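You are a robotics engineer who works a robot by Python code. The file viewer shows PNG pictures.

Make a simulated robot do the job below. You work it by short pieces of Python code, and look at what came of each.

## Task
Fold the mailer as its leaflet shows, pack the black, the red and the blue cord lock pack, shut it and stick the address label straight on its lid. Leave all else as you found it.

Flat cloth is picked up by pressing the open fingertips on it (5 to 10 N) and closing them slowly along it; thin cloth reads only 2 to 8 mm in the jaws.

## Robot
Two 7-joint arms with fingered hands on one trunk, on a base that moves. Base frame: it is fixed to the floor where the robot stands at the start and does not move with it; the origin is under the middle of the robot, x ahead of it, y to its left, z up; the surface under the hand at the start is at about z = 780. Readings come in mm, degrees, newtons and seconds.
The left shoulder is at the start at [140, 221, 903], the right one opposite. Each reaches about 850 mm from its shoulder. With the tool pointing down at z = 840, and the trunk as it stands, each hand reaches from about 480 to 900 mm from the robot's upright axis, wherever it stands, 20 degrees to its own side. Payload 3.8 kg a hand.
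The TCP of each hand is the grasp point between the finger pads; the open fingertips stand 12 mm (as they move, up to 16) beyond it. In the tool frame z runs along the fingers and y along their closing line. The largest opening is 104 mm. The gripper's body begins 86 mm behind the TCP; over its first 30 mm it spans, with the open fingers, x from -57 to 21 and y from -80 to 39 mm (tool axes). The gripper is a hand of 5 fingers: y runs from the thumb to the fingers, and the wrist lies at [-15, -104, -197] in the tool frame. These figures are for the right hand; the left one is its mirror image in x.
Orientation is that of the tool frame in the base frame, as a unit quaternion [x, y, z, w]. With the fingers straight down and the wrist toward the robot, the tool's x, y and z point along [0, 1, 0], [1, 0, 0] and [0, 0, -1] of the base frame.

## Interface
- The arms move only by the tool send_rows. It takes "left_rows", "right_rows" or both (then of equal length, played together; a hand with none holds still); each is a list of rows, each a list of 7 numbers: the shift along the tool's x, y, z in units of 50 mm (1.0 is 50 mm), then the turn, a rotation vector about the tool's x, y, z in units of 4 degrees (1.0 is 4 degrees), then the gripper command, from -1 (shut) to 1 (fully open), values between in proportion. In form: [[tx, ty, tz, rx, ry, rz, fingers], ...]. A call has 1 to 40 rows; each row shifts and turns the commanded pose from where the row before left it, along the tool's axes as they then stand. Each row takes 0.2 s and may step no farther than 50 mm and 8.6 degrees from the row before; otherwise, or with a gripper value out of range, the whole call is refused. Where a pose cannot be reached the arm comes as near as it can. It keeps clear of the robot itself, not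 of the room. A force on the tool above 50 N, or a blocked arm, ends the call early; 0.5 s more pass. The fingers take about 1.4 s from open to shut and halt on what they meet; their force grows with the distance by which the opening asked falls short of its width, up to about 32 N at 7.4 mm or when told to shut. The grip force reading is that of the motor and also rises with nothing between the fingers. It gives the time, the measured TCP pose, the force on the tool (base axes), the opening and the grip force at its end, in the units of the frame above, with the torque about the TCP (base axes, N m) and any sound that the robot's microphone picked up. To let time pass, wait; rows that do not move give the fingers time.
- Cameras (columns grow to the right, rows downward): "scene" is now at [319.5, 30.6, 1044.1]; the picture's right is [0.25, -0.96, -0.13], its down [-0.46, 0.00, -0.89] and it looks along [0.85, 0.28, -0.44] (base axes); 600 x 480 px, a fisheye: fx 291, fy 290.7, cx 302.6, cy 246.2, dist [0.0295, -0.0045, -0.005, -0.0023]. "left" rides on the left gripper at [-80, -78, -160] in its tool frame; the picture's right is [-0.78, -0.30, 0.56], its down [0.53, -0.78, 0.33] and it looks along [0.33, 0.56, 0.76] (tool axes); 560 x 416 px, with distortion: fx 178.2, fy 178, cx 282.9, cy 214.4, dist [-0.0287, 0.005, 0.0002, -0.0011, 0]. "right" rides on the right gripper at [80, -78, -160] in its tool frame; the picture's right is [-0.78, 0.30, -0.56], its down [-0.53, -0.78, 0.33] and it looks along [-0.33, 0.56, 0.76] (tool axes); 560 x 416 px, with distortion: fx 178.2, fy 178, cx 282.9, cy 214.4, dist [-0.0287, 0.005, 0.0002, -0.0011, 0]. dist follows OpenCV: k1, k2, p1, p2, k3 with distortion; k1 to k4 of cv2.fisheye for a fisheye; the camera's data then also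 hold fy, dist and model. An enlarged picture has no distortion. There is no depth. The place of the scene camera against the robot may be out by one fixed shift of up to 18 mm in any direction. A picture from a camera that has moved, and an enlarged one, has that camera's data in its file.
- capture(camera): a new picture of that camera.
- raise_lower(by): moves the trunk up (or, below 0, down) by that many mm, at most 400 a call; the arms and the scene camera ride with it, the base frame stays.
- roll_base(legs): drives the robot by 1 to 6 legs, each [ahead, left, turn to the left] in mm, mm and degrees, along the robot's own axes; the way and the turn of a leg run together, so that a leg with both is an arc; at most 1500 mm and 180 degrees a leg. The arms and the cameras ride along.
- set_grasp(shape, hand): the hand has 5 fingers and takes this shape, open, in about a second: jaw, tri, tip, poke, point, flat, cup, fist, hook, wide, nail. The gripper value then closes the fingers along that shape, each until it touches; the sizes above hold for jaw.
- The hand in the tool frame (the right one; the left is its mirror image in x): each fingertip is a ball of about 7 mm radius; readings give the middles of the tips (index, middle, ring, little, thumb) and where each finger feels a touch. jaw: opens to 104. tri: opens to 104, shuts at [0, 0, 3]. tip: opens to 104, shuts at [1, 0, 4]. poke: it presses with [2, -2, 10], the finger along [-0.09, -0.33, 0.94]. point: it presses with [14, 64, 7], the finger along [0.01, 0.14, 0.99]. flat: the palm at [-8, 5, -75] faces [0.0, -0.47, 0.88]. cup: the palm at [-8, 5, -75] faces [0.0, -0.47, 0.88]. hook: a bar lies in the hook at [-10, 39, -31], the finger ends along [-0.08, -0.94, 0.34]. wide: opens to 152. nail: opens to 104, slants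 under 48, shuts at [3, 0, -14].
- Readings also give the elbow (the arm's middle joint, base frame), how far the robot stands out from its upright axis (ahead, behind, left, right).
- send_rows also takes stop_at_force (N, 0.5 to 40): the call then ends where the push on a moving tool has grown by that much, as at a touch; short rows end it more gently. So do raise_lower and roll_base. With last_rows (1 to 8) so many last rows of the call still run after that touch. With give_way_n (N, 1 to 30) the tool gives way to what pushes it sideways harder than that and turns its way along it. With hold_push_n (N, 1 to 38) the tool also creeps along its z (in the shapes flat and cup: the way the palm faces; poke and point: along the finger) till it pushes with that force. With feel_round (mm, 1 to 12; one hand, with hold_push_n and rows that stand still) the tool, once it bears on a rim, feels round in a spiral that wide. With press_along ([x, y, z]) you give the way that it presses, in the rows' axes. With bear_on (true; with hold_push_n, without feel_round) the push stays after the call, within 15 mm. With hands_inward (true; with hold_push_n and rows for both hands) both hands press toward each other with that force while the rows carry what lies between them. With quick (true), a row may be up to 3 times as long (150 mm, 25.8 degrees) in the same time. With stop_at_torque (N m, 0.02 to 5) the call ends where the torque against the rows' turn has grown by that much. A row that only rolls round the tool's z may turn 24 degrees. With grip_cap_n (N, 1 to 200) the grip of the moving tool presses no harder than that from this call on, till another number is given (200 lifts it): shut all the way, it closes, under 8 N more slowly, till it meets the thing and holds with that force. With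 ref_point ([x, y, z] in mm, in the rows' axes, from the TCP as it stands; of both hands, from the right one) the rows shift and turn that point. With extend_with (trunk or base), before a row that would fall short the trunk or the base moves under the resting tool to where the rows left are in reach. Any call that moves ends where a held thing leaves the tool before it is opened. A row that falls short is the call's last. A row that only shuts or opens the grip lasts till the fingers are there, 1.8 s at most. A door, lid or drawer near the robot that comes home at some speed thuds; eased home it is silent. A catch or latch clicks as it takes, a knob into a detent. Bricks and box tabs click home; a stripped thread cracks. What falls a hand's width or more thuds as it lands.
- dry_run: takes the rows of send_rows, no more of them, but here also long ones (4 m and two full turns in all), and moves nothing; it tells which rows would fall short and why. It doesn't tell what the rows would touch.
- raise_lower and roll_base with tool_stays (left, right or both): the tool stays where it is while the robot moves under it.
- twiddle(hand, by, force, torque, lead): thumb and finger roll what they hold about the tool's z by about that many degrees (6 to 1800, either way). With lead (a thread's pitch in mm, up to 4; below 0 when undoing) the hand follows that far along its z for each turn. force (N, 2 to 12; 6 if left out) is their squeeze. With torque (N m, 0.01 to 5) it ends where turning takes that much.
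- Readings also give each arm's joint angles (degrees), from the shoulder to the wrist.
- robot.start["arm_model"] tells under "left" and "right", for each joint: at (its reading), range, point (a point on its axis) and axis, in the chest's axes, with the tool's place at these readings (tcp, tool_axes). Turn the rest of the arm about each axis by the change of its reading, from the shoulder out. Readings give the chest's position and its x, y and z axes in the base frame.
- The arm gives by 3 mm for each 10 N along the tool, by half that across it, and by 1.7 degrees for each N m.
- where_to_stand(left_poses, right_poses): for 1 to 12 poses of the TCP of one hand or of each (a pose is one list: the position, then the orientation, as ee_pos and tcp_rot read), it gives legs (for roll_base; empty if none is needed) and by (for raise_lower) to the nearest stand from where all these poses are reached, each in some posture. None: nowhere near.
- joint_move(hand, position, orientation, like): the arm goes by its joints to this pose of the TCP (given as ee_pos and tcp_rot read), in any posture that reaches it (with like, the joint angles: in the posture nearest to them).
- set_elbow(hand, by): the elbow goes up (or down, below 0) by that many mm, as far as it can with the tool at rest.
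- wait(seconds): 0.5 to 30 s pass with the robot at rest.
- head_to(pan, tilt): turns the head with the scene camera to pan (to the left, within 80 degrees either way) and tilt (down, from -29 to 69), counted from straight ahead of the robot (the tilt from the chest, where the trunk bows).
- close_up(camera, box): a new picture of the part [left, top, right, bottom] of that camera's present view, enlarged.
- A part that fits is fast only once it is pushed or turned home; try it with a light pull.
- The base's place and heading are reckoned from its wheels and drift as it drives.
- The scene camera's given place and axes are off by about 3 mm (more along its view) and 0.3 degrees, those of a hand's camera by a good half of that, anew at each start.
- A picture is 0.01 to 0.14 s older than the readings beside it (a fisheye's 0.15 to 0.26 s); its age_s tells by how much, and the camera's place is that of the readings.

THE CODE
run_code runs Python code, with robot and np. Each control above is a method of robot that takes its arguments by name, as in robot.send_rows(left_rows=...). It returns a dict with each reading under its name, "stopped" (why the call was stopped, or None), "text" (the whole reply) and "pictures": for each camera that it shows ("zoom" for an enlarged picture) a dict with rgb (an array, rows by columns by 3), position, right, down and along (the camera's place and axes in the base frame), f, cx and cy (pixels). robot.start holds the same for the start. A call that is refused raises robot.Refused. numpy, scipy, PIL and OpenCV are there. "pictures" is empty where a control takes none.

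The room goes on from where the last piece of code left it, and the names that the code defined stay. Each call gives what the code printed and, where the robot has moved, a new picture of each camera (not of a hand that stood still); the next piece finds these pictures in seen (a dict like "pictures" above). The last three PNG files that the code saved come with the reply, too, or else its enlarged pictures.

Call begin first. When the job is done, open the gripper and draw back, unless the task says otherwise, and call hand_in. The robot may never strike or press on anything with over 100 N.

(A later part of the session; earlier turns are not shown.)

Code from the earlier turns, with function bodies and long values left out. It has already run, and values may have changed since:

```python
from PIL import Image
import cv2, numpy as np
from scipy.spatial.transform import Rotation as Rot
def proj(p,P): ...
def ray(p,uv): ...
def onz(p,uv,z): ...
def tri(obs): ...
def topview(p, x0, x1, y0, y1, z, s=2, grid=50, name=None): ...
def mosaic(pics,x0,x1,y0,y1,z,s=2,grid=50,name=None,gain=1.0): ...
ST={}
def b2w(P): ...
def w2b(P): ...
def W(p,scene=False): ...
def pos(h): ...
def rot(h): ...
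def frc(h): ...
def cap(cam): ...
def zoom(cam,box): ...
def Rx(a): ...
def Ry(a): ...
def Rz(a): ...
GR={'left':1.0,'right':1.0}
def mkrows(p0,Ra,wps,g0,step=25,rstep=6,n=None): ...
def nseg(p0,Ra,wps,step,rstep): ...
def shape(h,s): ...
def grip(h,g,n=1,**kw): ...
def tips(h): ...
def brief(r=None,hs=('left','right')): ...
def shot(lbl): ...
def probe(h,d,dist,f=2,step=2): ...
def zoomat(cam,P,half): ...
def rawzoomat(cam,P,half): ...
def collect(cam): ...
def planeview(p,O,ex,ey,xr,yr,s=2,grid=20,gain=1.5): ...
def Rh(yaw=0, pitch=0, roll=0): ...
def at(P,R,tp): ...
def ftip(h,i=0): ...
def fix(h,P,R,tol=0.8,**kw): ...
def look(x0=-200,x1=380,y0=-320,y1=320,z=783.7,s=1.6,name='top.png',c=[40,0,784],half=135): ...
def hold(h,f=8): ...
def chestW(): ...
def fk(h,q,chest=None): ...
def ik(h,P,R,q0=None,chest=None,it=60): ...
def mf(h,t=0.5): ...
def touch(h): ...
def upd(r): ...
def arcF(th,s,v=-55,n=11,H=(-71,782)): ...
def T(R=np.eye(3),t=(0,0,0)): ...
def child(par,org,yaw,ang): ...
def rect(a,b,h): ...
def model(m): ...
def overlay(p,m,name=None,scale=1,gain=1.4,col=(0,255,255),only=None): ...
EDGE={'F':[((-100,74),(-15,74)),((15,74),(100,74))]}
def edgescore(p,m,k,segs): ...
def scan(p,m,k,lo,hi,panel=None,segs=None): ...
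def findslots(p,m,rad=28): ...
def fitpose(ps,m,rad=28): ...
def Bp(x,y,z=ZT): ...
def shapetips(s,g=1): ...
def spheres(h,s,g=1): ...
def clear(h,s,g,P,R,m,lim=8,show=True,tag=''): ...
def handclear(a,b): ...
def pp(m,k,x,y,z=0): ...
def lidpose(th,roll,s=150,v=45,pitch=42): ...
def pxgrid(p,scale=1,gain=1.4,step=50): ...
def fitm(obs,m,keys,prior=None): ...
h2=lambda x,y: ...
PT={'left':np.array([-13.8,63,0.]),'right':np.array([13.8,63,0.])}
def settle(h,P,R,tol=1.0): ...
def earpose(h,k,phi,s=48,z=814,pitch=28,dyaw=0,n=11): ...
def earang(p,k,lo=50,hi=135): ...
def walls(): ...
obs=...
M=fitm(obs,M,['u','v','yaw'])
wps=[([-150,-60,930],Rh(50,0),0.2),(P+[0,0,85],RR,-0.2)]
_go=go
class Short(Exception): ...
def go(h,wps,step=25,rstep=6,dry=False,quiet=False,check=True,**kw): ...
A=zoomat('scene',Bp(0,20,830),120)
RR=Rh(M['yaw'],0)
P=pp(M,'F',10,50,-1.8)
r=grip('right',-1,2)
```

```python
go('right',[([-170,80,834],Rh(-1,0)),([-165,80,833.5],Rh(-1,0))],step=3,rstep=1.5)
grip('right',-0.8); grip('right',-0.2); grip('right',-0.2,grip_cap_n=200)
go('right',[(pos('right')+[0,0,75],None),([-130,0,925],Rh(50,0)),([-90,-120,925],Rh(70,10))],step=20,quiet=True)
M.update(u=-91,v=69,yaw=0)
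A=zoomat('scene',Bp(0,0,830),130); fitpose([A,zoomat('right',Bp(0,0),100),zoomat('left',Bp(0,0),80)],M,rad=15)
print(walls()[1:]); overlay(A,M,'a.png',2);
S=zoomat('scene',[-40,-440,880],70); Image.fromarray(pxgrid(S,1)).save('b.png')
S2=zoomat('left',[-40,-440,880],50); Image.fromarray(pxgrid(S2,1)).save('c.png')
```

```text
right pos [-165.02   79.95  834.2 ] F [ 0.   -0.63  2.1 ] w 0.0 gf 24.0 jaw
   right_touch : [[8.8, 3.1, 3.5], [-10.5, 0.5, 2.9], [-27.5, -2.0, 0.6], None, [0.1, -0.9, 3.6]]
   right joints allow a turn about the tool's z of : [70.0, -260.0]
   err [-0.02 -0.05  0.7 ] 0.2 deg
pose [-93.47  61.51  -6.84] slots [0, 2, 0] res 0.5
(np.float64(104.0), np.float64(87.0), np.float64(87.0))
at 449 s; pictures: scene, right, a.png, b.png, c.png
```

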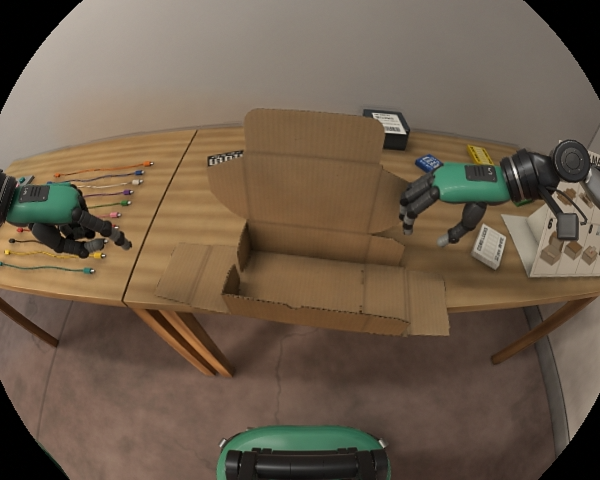

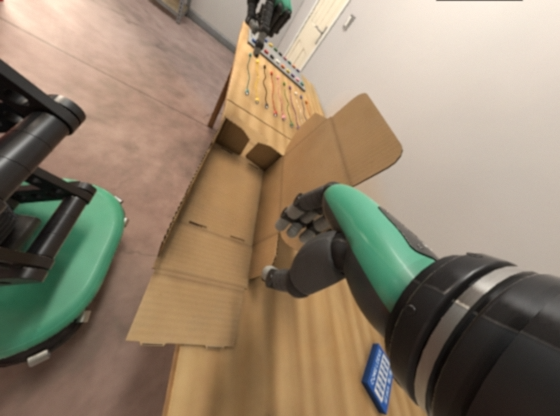

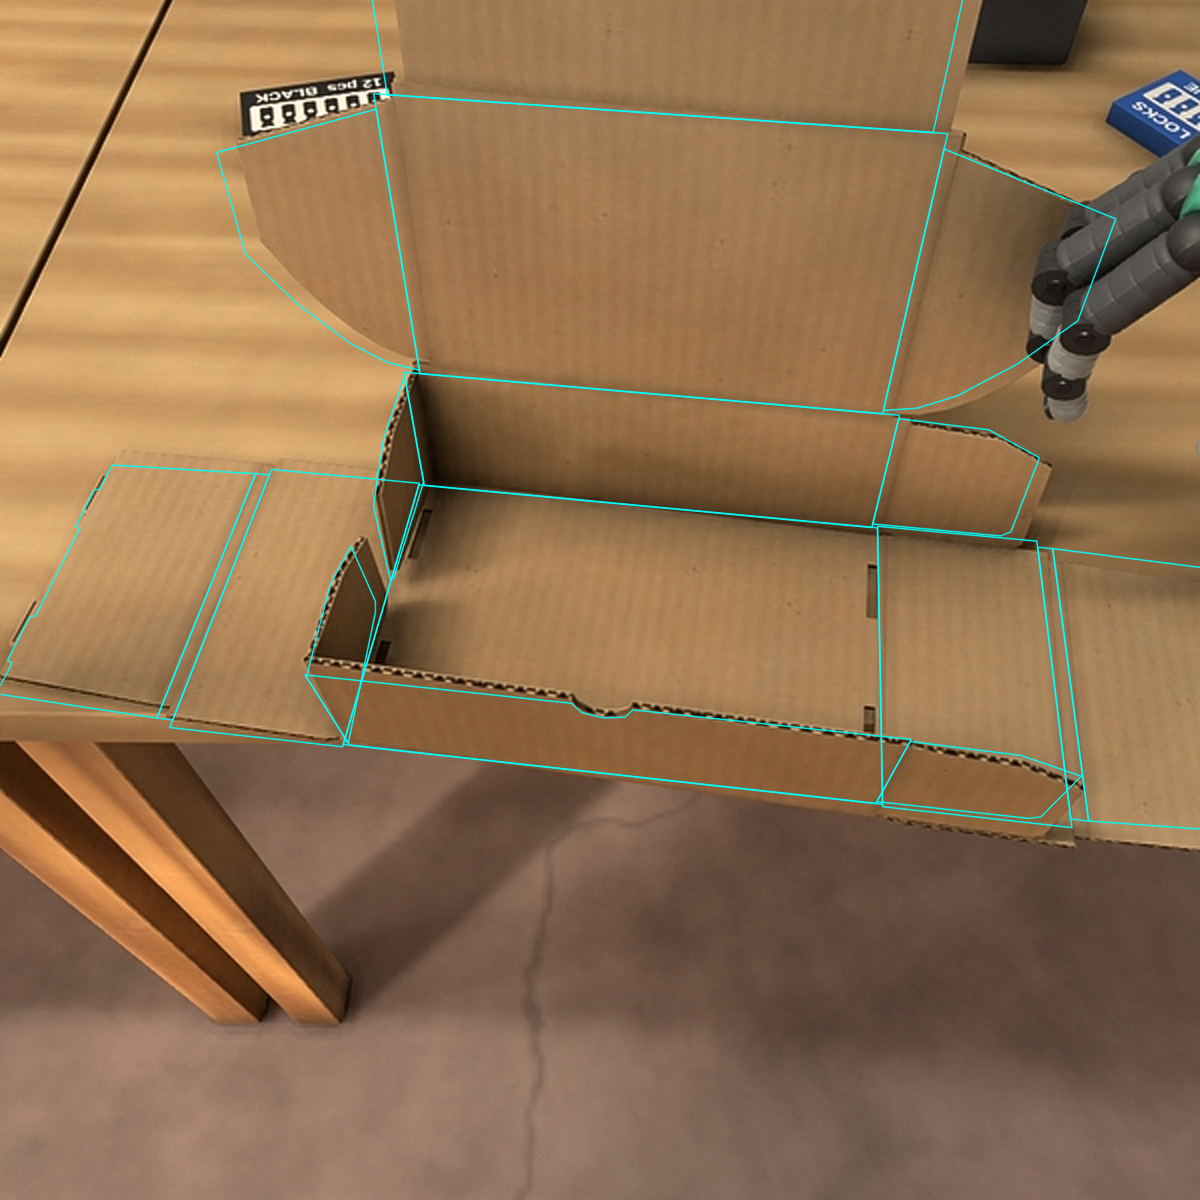

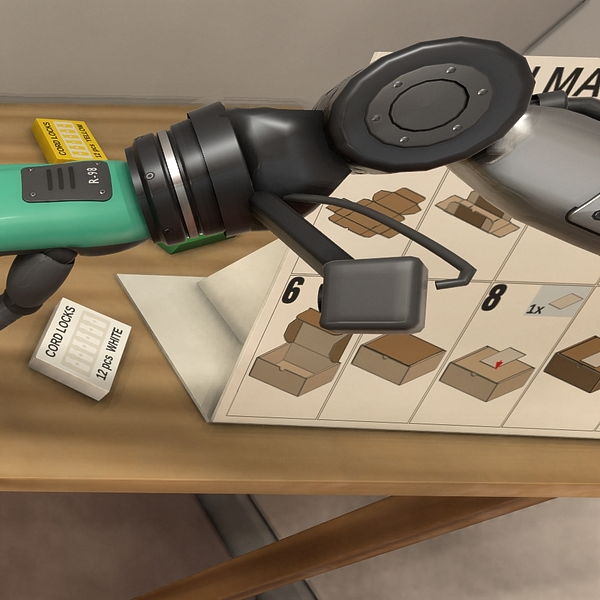

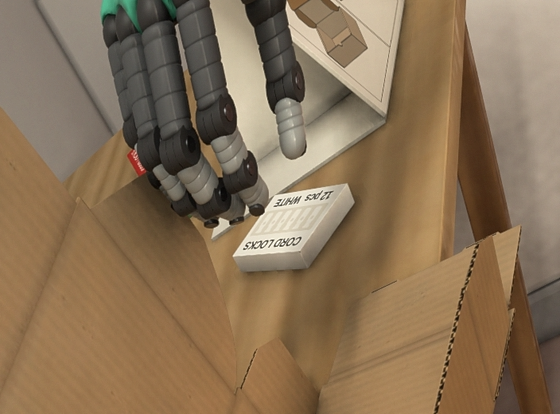

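```python
obs=[(A,h2(872,591),'base',(36,-106.2)),(A,h2(421,533),'base',(36,106.2)),(A,h2(1074,841),'R',(69.5,75)),(A,h2(121,450),'L2',(63,73)),(A,h2(963,131),'lid',(102,134)),(A,h2(575,697),'F',(11,74))]
M=fitm(obs,M,['u','v','yaw','B','F'])
d=ray(S,[371,52])[0]; print('leaflet top corner ray at v=-440:',S['position']+d*(-440-S['position'][1])/d[1], onz(S,[211,421],781))
def pathclear(h,wps,m=None,lim=6,s=None,n=6):
    m=M if m is None else m; s=s or ST[h+'_shape']; p,R,g=pos(h),rot(h),GR[h]; worst={}; o='left' if h=='right' else 'right'; hc=(999,)
    for i,w in enumerate(wps):
        p1=np.array(w[0],float); R1=R if w[1] is None else w[1]; g1=g if len(w)<3 or w[2] is None else w[2]; rv=Rot.from_matrix(R.T@R1).as_rotvec()
        k=max(2,int(np.linalg.norm(p1-p)/8),int(np.degrees(np.linalg.norm(rv))/4))
        for t in np.linspace(0,1,k+1)[1:]:
            Pt,Rt,gt=p+(p1-p)*t,R@Rot.from_rotvec(rv*t).as_matrix(),g+(g1-g)*t
            for kk,v in clear(h,s,gt,Pt,Rt,m,show=False).items():
                if v[0]<worst.get(kk,(lim,))[0]: worst[kk]=(round(v[0]),v[1],round(i+t,1))
            a=(s,gt,Pt,Rt); b=(ST[o+'_shape'],GR[o],pos(o),rot(o)); hc=min(hc,handclear(a,b) if h=='left' else handclear(b,a))
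        p,R,g=p1,R1,g1
    print('clear',h,worst,'hands',hc); return worst
shape('left','jaw')
RL=Rh(M['yaw']-88,1)
wps=[(Bp(-25,120,920),RL),(Bp(-12,20,905),RL),(Bp(-8,20,806),RL)]
w=pathclear('left',wps)
if not w:
    go('left',wps[:2],step=20,quiet=True); settle('left',*wps[1]); go('left',wps[2:],step=12,quiet=True,stop_at_force=4); probe('left',[0,0,-1],20,f=3); hold('left',14); print(touch('left'))
```

```text
{'u': np.float64(-93.5), 'v': np.float64(59.6), 'yaw': np.float64(-8.5), 'B': np.float64(82.6), 'F': np.float64(87.0)} res [0.5 1.  0.6 2.4 0.9 1.2]
leaflet top corner ray at v=-440: [  57.  -440.  1044.6] [[ -86.47 -443.21  781.  ]]
clear left {} hands (94, 'litT', 'idxM')
STOPPED stopped in row 10 (left hand): the force on the tool changed by as much as was asked; the commanded pose now lies on the row's line, as far along as the tool got
probe stopped in row 10 (left hand): the force on the tool changed by as much as was asked; the commanded pose now lies on the row's line, as far along as the tool got pos [-98.07  82.87 793.3 ] F [-0.47 -0.47  2.3 ] tip [-111.55   25.62  791.67]
left pos [-98.58  81.67 791.5 ] F [-0.6   0.41 12.5 ] w 97.9 gf 0.1 jaw
   left_mean force : [-0.96, 1.07, 10.33]
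   left_still pressing with : 14
   left_touch : [None, [8.0, 61.2, 10.8], None, None, [0.0, -59.3, 7.6]]
   right_mean force : [0.05, -0.3, -0.07]
   left joints allow a turn about the tool's z of : [0.0, -10.0]
[None, [-97.6, 19.7, 782.6], None, None, [-91.7, 140.3, 782.2]]
at 463 s; pictures: scene, left
```

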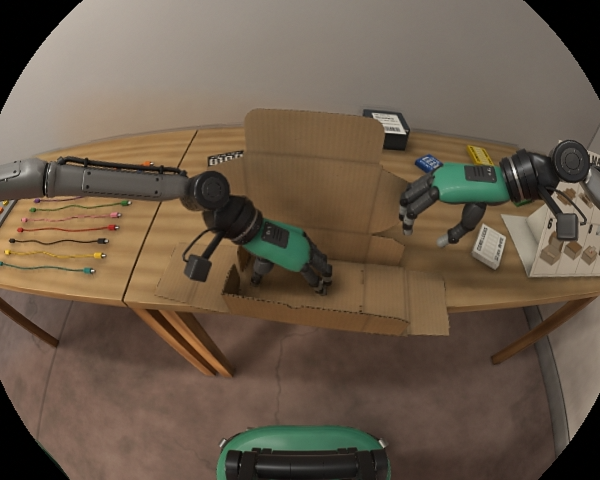

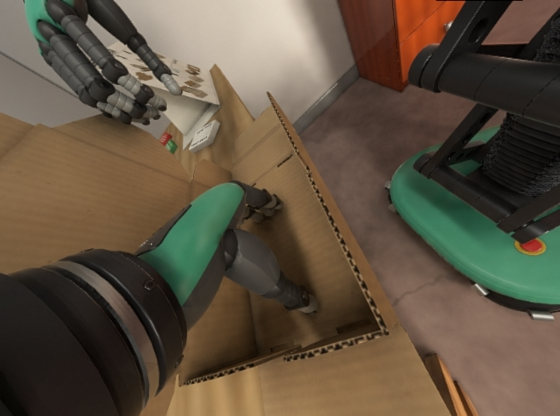

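```python
def leafclear(h,wps):
    q=None; out=[]
    E=np.linspace([-86,-443,781],[45,-443,1045],12); E=np.vstack([E-[0,d,0] for d in (0,50,100,200)]+[np.linspace([100,-445,781],[45,-443,1045],8)])
    for w in wps:
        q,e1,e2,pts=ik(h,np.array(w[0],float),w[1],q); fa=np.linspace(pts[3],pts[5],12)
        N,C,r=spheres(h,ST[h+'_shape']); C=w[0]+C@w[1].T
        out.append(round(min(np.linalg.norm(fa[:,None]-E[None],axis=2).min()-45,(np.linalg.norm(C[:,None]-E[None],axis=2).min(1)-r).min())))
    print('leaflet clearance',out,'elbow',pts[3].round())
shape('right','point')
M['B']=83
P,R=earpose('right','BR',-22)
wps=[at(Bp(10,-215,900),R,PT['right']),at(Bp(50,-205,830),R,PT['right']),at(Bp(100,-200,818),R,PT['right']),(P,R)]
pathclear('right',wps); leafclear('right',wps+[earpose('right','BR',a) for a in (0,60,120)])
for phi in (0,45,90,122): clear('right','point',1,*earpose('right','BR',phi),{**M,'BR':phi},8,tag=phi)
print(handclear(('jaw',1,pos('left'),rot('left')),('point',1,*earpose('right','BR',122))))
go('right',wps+[earpose('right','BR',a) for a in range(0,121,15)],dry=True)
```

```text
clear right {} hands (115, 'litT', 'idxT')
leaflet clearance [92, 33, 5, 54, 50, 85, 131] elbow [-370. -423. 1017.]
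0 BR:idxM- -5
45 BR:idxT- -3
90 BR:idxT- -0
122 BR:idxT- 2
(46, 'litT', 'idxT')
every row is in reach
at 467 s; pictures: scene, right, left
```

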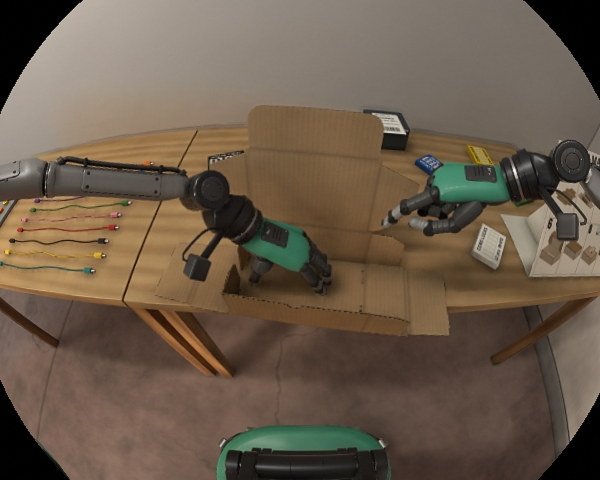

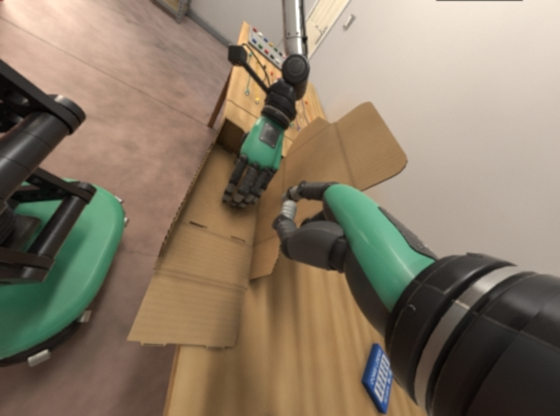

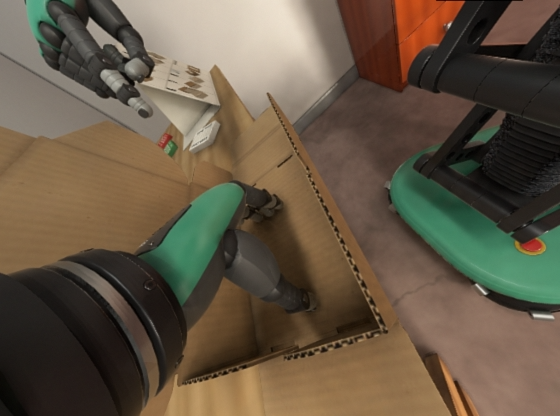

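```python
A,*w=walls(); print(w); overlay(A,M,'a.png',2)
R2=Rh(M['yaw']+68,28)
P,R=earpose('right','BR',-26,dyaw=8)
wps=[at(Bp(10,-205,890),R2,PT['right']),at(Bp(50,-192,825),R2,PT['right']),at(Bp(102,-188,816),R2,PT['right']),(P,R)]
pathclear('right',wps); leafclear('right',wps+[earpose('right','BR',a,dyaw=8) for a in (0,60,120)])
```

```text
[np.float64(80.5), np.float64(81.0), np.float64(88.5)]
clear right {} hands (114, 'litT', 'idxT')
leaflet clearance [172, 115, 73, 63, 65, 104, 147] elbow [-389. -435. 1030.]
at 469 s; pictures: a.png
```

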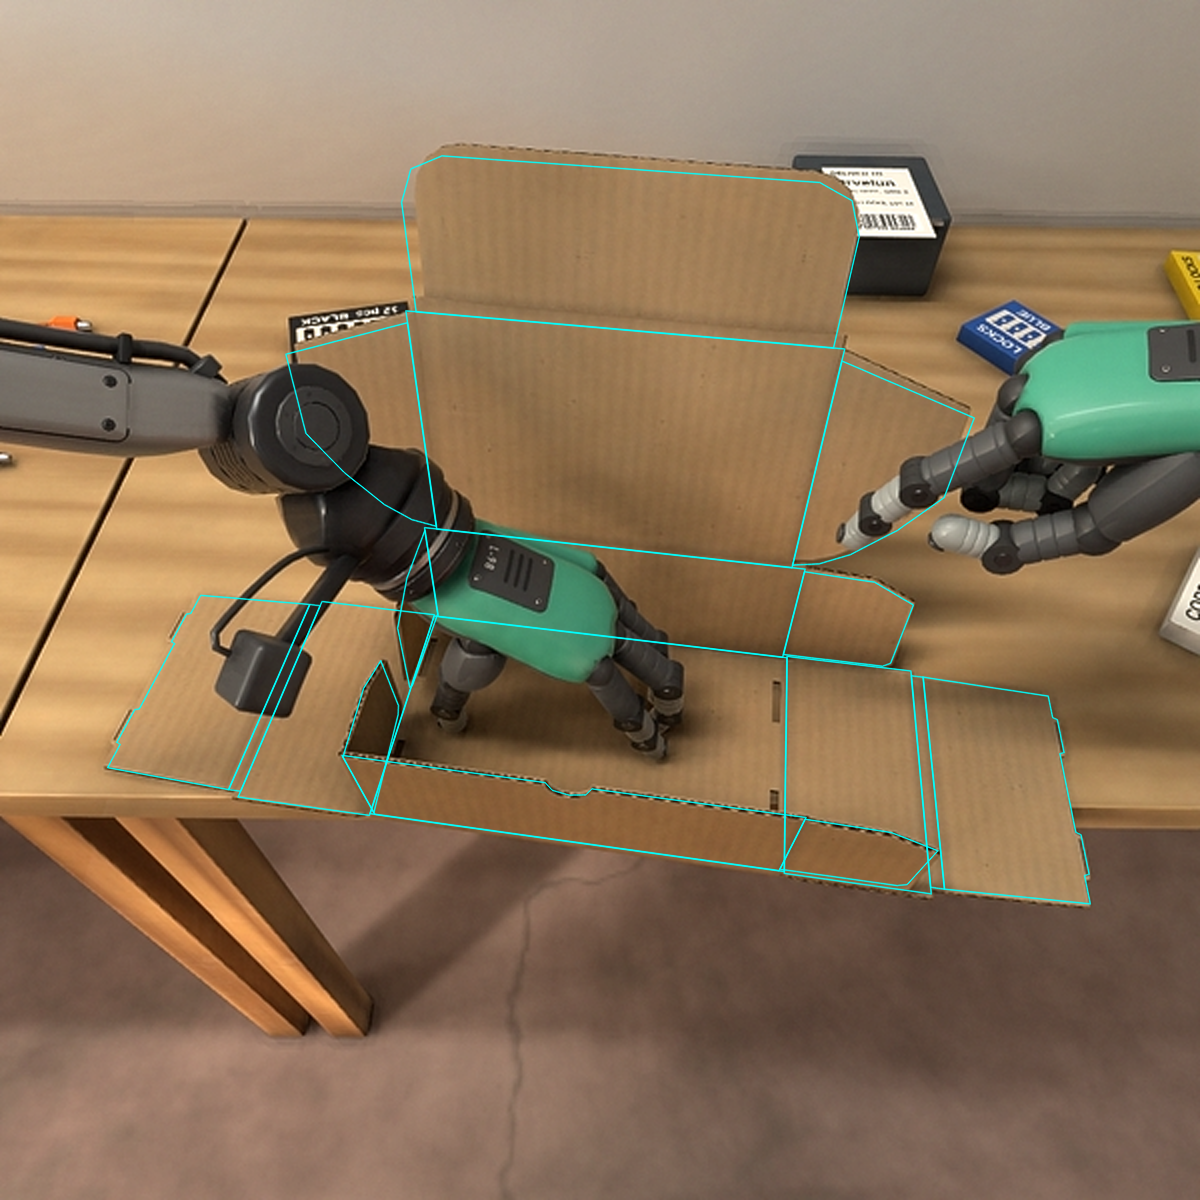

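```python
M['B']=81
go('right',wps,step=15,quiet=True); settle('right',P,R); print(b2w(ST['right_elbow']))
go('right',[earpose('right','BR',a,dyaw=d,z=z) for a,d,z in ((-10,6,820),(0,5,822),(15,4,822),(30,4,820),(45,4,818),(60,4,815))],step=4,stop_at_force=6); print(touch('right'),mf('right'))
A=zoomat('scene',Bp(0,-30,830),120); fitpose([A],M,rad=15); overlay(A,{**M,'BR':60,'B':90},'a.png',2);
```

```text
[-380.86 -350.63  909.1 ]
right pos [ -81.71 -143.26  784.8 ] F [ 0.44 -2.47  0.3 ] w 96.1 gf 0.1 point
   left_still pressing with : 14
   left_touch : [None, [8.0, 61.9, 11.7], None, None, [-2.3, -62.1, 8.0]]
   right_touch : [[18.9, 67.2, 5.2], None, None, None, None]
   right joints allow a turn about the tool's z of : [210.0, -130.0]
   err [-0.61  0.49 -0.62] 0.1 deg
[[-86.7, -78.9, 811.8], None, None, None, None] [ 0.04 -1.17  0.18]
slots found: [(1, array([-73.88, -50.96]))]
at 484 s; pictures: scene, right, a.png
```

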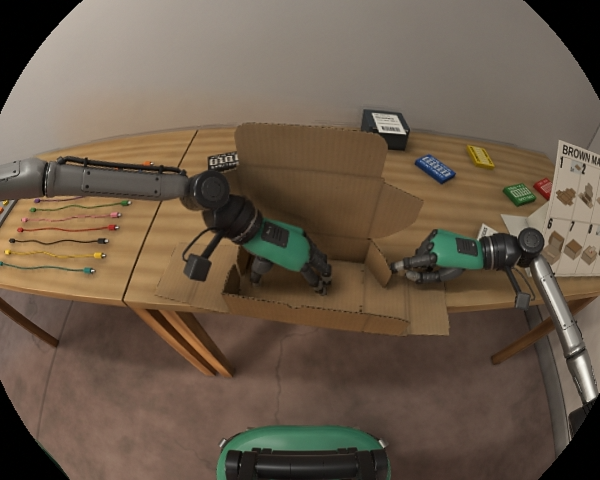

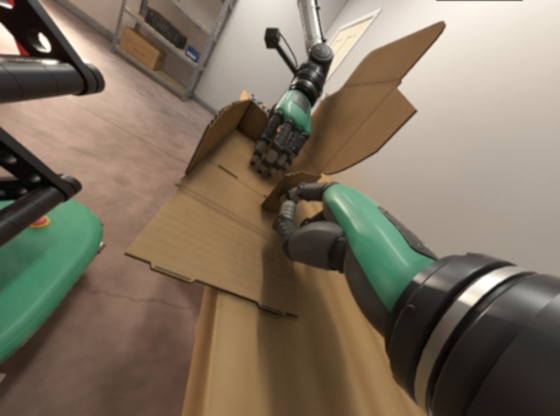

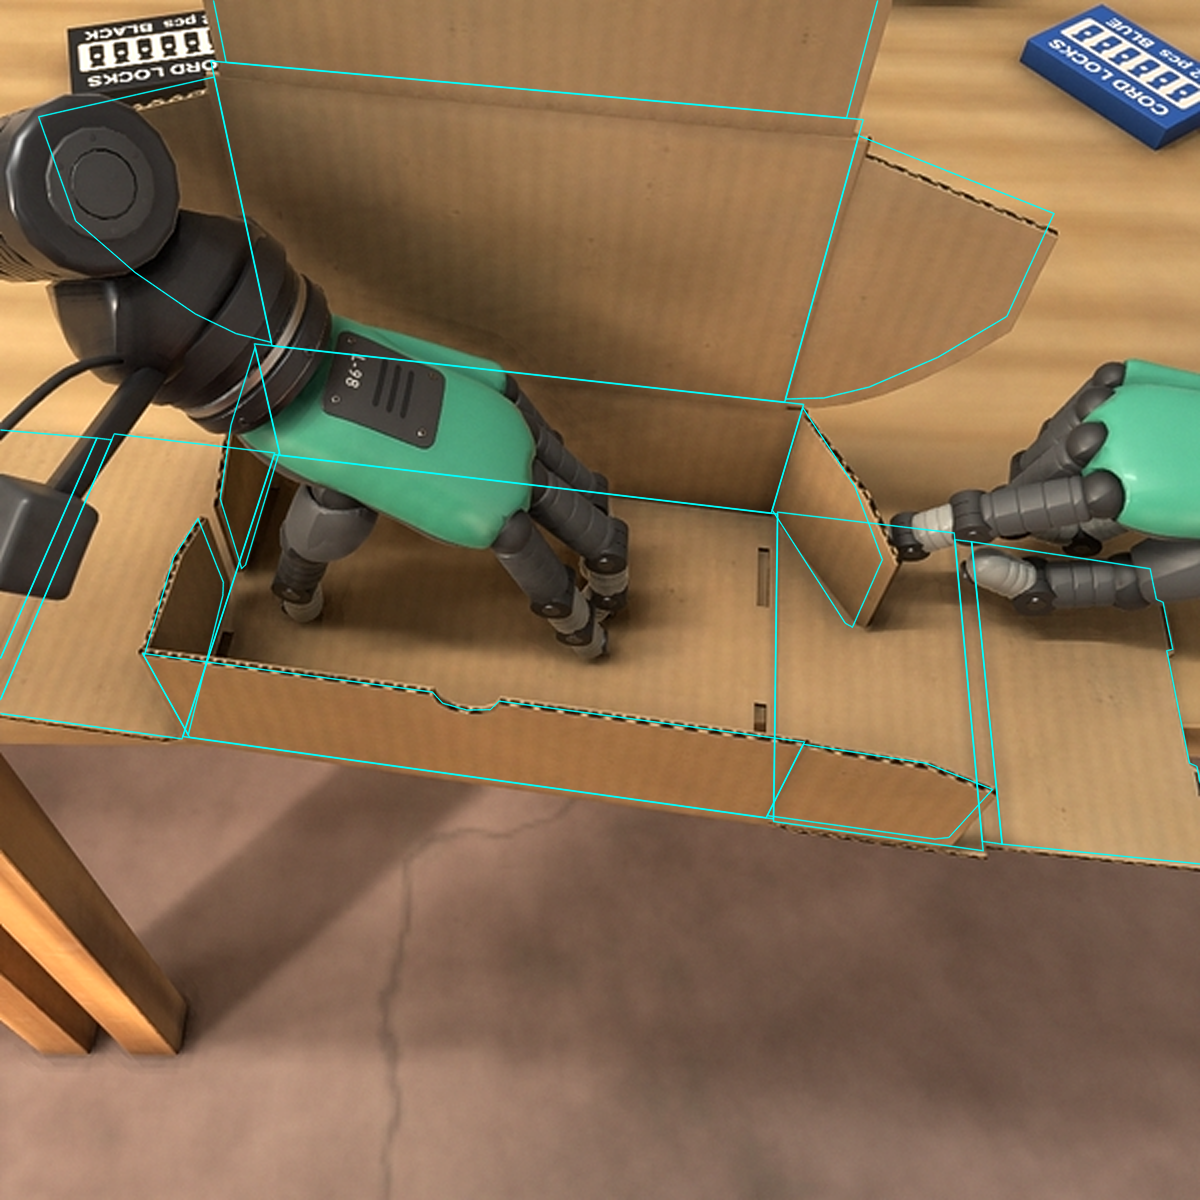

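```python
go('right',[earpose('right','BR',a,dyaw=4,z=813) for a in (75,90,105,121)],step=4,stop_at_force=6); print(touch('right'),mf('right',5))
go('right',[earpose('right','BR',a,dyaw=4,s=s,z=814) for a,s in ((105,46),(88,42),(65,40))],step=6,quiet=True)
M.update(BR=89,B=86)
P,R=earpose('right','FR',-16,dyaw=-3)
wps=[at(Bp(25,-205,822),R,PT['right']),at(Bp(-94,-212,822),R,PT['right']),(P,R)]
w=pathclear('right',wps,lim=4); leafclear('right',wps)
print(go('right',wps+[earpose('right','FR',a) for a in range(0,121,15)],dry=True))
go('right',wps,step=15,quiet=True); settle('right',P,R)
go('right',[earpose('right','FR',a,z=816) for a in (0,15,30,45,60,75,90,105,121)],step=4,stop_at_force=6); print(touch('right'),mf('right',5))
go('right',[earpose('right','FR',a,s=s,z=816) for a,s in ((105,46),(88,42),(60,42))],step=6,quiet=True)
A,*w=walls(); print(w); M['FR']=89
A=zoomat('scene',Bp(0,-10,830),130); fitpose([A],M,rad=15); overlay(A,M,'a.png',2);
```

```text
right pos [-84.05 -94.21 782.6 ] F [-0.19 -0.57  0.4 ] w 96.1 gf 0.1 point
   left_still pressing with : 14
   left_touch : [None, [8.1, 61.6, 11.0], None, None, [-2.8, -63.2, 7.6]]
   right_touch : [[9.9, 69.8, 5.0], None, None, None, None]
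   right joints allow a turn about the tool's z of : [150.0, -140.0]
   err [ 0.46 -0.34 -0.82] 0.2 deg
[[-79.9, -29.7, 811.1], None, None, None, None] [-0.34 -0.72  0.11]
clear right {} hands (94, 'litT', 'idxT')
leaflet clearance [42, 141, 158] elbow [-521. -396.  937.]
every row is in reach
True
right pos [-123.02  -84.94  787.8 ] F [ 0.51 -1.64  0.  ] w 0.1 gf 0.0 point
   left_still pressing with : 14
   left_touch : [None, [8.5, 61.9, 11.0], None, None, [-3.5, -63.0, 8.5]]
   right_touch : [[19.1, 68.0, 4.8], None, None, None, None]
   right joints allow a turn about the tool's z of : [150.0, -140.0]
   err [0.4  2.28 1.38] 0.3 deg
[[-133.0, -20.6, 815.6], None, None, None, None] [ 0.17 -0.77  0.25]
[np.float64(84.5), np.float64(100.0), np.float64(86.5)]
slots found: []
at 520 s; pictures: scene, right, a.png
```

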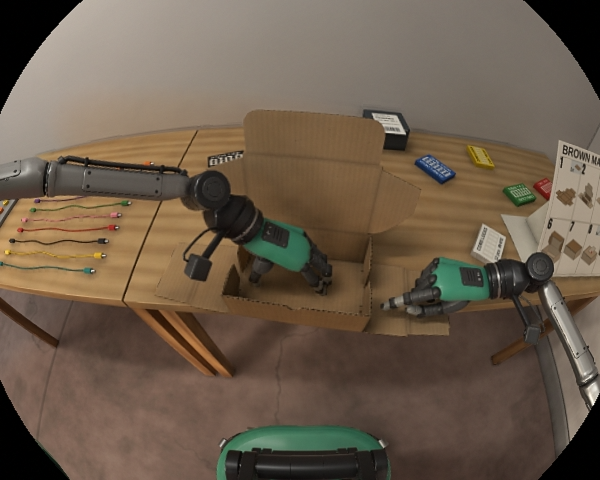

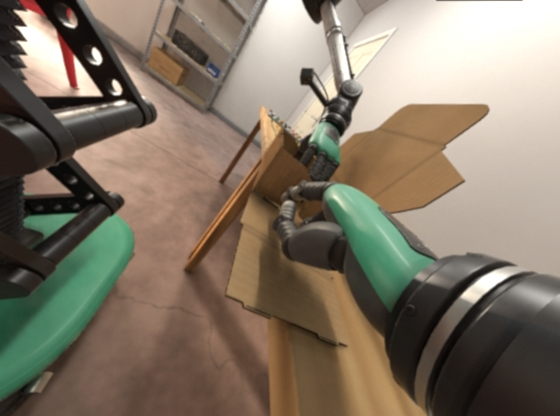

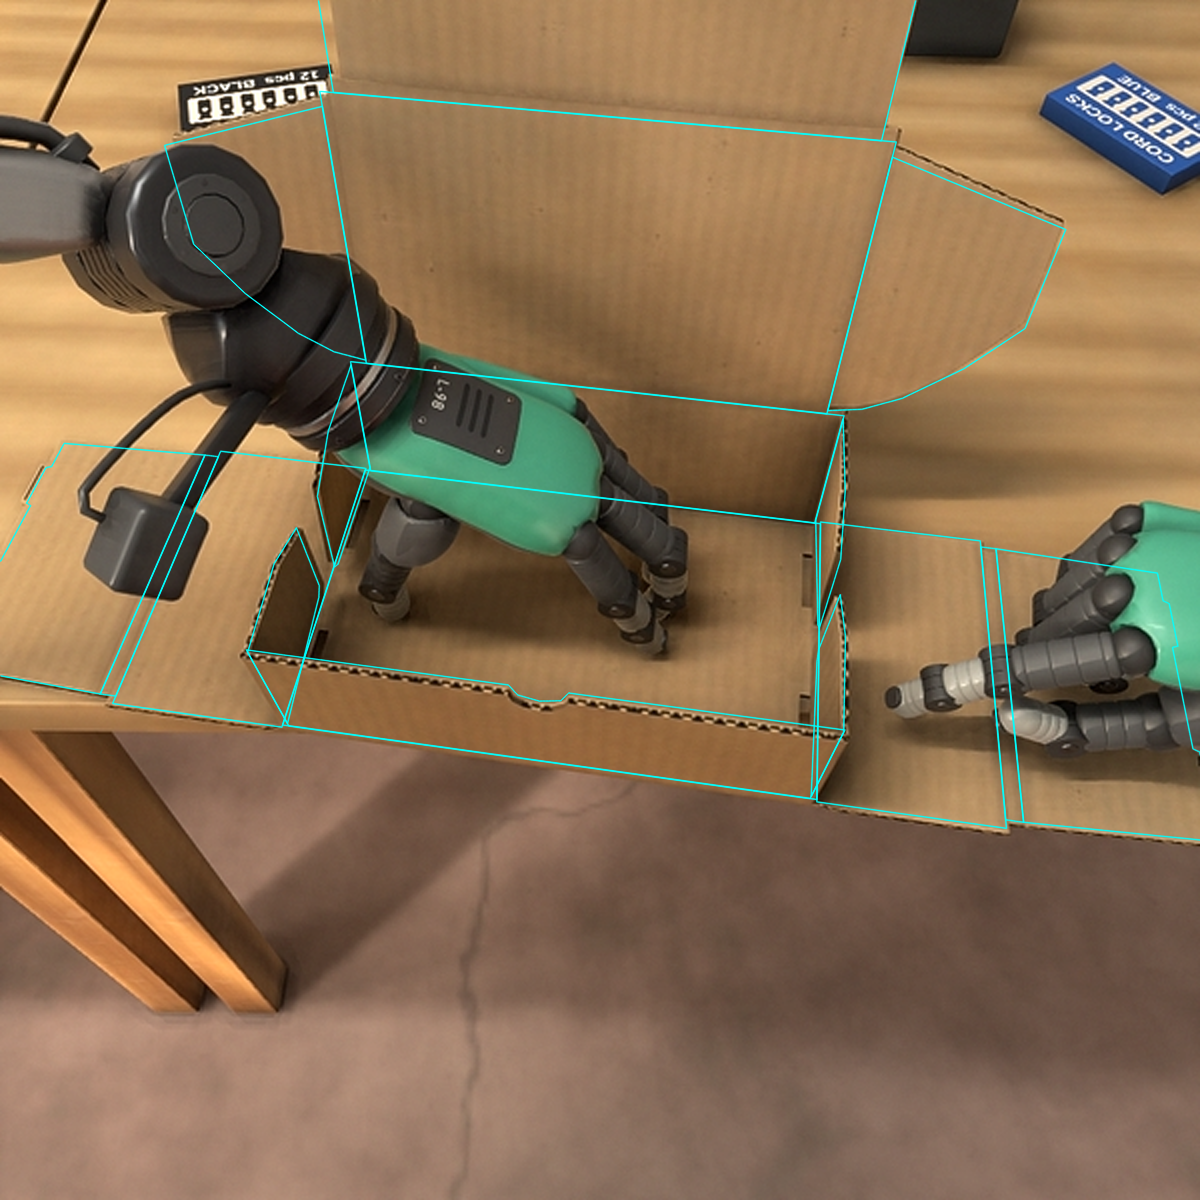

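```python
M.update(B=84.5,F=86.5)
def sidepose(h,th,s=60,u=-52,pitch=50,yaw=40,n=10):
    sv=1 if h=='left' else -1; t=np.radians(th)
    return at(Bp(u,sv*(112+s*np.cos(t)+n*np.sin(t)),781.7+s*np.sin(t)-n*np.cos(t)),Rh(M['yaw']-sv*yaw,pitch),PT[h])
P,R=sidepose('right',-8)
R1=Rh(M['yaw']+65,30)
wps=[at(Bp(-45,-190,835),rot('right'),PT['right']),at(Bp(-95,-185,835),R1,PT['right']),at(Bp(-100,-172,790),Rh(M['yaw']+48,42),PT['right']),at(Bp(-95,-172,763),R,PT['right']),(P,R)]
w=pathclear('right',wps,lim=6)
arc=[(0,50,40),(10,50,40),(20,50,42),(35,46,46),(50,42,52),(65,38,58),(80,35,62),(90,35,62)]
for th,pi,ya in arc: clear('right','point',1,*sidepose('right',th,pitch=pi,yaw=ya),{**M,'R':th},8,tag=th)
print(go('right',wps+[sidepose('right',th,pitch=pi,yaw=ya) for th,pi,ya in arc],dry=True))
```

```text
clear right {'R': (-2, 'idxM-', np.float64(5.0)), 'R1': (-1, 'idxM-', np.float64(5.0)), 'R2': (2, 'idxP-', np.float64(5.0))} hands (103, 'idxT', 'idxT')
0 R:idxM+ -8 R1:idxM+ -6 R2:litP- -1
10 R:idxM- -6 R1:idxM- -5 R2:idxM- -2
20 R:idxM- -3 R1:idxM- -3 R2:idxM- -2
35 R:idxM- -0 R1:idxM- -0 R2:idxM- 0
50 R:idxT- 0 R1:idxM- 4 R2:idxM- 5
65 R:idxT- -0 R1:idxM- 6
80 R:idxT- -1 R1:idxM- 8
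90 FR:idxT- 1 R:idxT- -1
every row is in reach
True
at 522 s; pictures: scene
```

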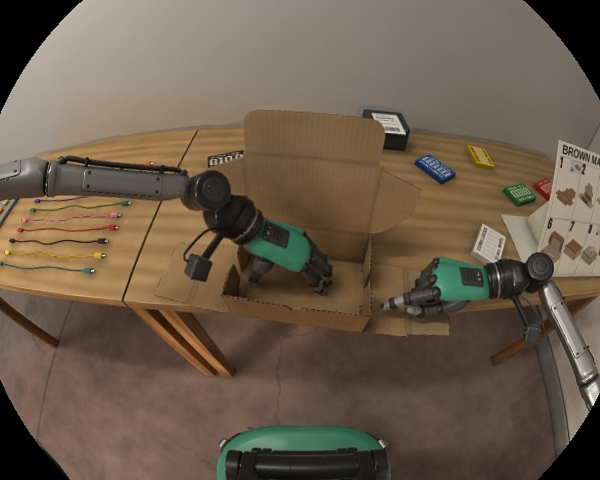

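```python
P,R=sidepose('right',-12,pitch=58,yaw=42,s=58)
wps=[at(Bp(-45,-190,835),rot('right'),PT['right']),at(Bp(-95,-185,835),R1,PT['right']),at(Bp(-100,-172,790),Rh(M['yaw']+48,42),PT['right']),at(Bp(-95,-168,760),R,PT['right']),(P,R)]
w=pathclear('right',wps,lim=6)
go('right',wps,step=15,quiet=True); print(tips('right')[0],frc('right'))
arc=[(0,58,42),(10,57,42),(20,55,44),(35,50,48),(50,44,54),(65,38,58)]
go('right',[sidepose('right',th,pitch=pi,yaw=ya,s=58) for th,pi,ya in arc],step=4,rstep=3,stop_at_force=9); print(touch('right'),mf('right'))
A=zoomat('scene',Bp(0,-50,830),130); overlay(A,{**M,'R':65},'a.png',2);
```

```text
clear right {'R': (5, 'idxP-', np.float64(5.0)), 'R1': (6, 'idxM-', np.float64(5.0))} hands (103, 'idxT', 'idxT')
[-171.23  -96.15  759.22] [-0.54  0.6   0.5 ]
right pos [-185.13 -125.3   794.3 ] F [ 0.44 -1.83 -0.4 ] w 0.1 gf 0.0 point
   left_still pressing with : 14
   left_touch : [None, [8.4, 61.7, 11.9], None, None, [-4.2, -62.3, 8.3]]
   right_touch : [[18.8, 68.0, 6.2], None, None, None, None]
   right joints allow a turn about the tool's z of : [50.0, -190.0]
   err [ 3.06 -1.89  3.05] 0.4 deg
[[-162.0, -69.7, 831.6], None, None, None, None] [ 0.11 -1.35 -0.82]
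at 535 s; pictures: scene, right, a.png
```

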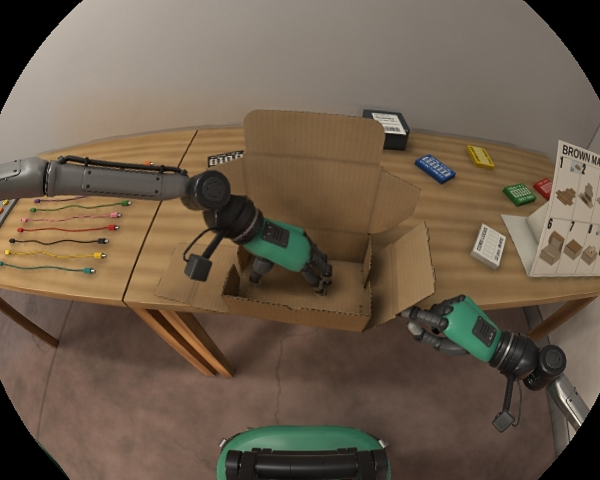

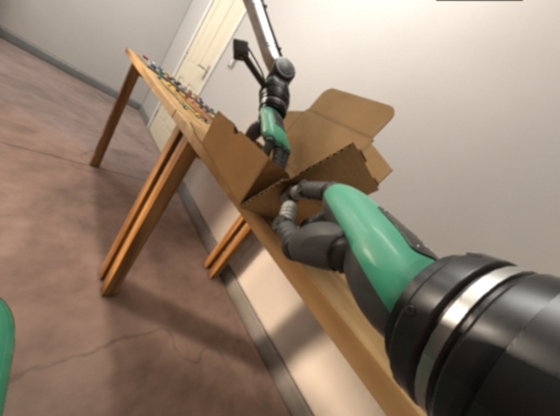

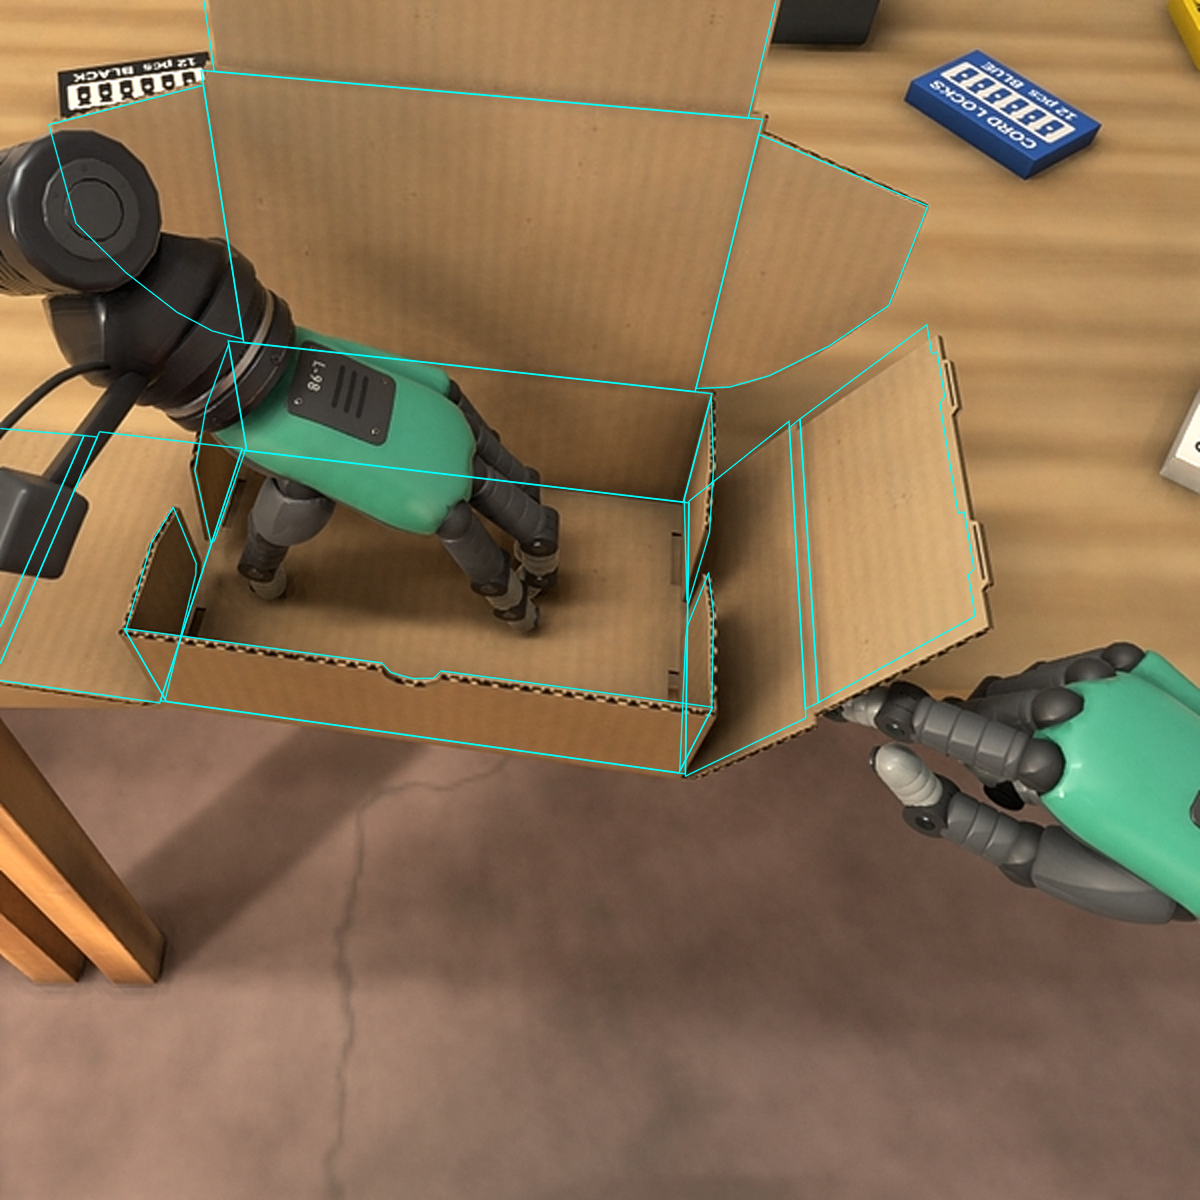

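```python
z=zoomat('scene',pp({**M,'R':62},'R2',36,73),22); Image.fromarray(pxgrid(z,1)).save('c.png')
go('right',[sidepose('right',th,pitch=pi,yaw=ya,s=56,u=-40) for th,pi,ya in [(78,35,64),(94,35,68)]],step=3,rstep=3,stop_at_force=6); print(touch('right'),mf('right',5))
A=zoomat('scene',Bp(0,-50,830),130); overlay(A,{**M,'R':90},'b.png',2);
go('right',[sidepose('right',th,pitch=pi,yaw=ya,s=s,u=-40,n=n) for th,pi,ya,s,n in [(75,35,68,56,10),(55,35,68,56,14)]],step=5,quiet=True)
A=zoomat('scene',Bp(0,-50,830),130); EDGE['R2']=[((-60,73),(-50,73)),((-20,73),(20,73)),((50,73),(60,73))]
M['R']=scan(A,M,'R',50,90,panel='R2',segs=EDGE['R2']); print(M['R']); overlay(A,M,'a.png',2);
```

```text
right pos [-166.07 -105.71  800.  ] F [-1.07 -5.76  0.3 ] w 95.8 gf 0.1 point
   left_still pressing with : 14
   left_touch : [None, [8.0, 61.5, 10.6], None, None, [-4.1, -62.9, 8.5]]
   right_touch : [[17.6, 65.7, 7.5], None, None, None, None]
   right joints allow a turn about the tool's z of : [50.0, -180.0]
   err [-1.26 -2.98 -2.13] 0.3 deg
[[-151.8, -46.6, 831.3], None, None, None, None] [-1.77 -6.67 -1.55]
67.5
at 548 s; pictures: scene, right, c.png, b.png, a.png
```

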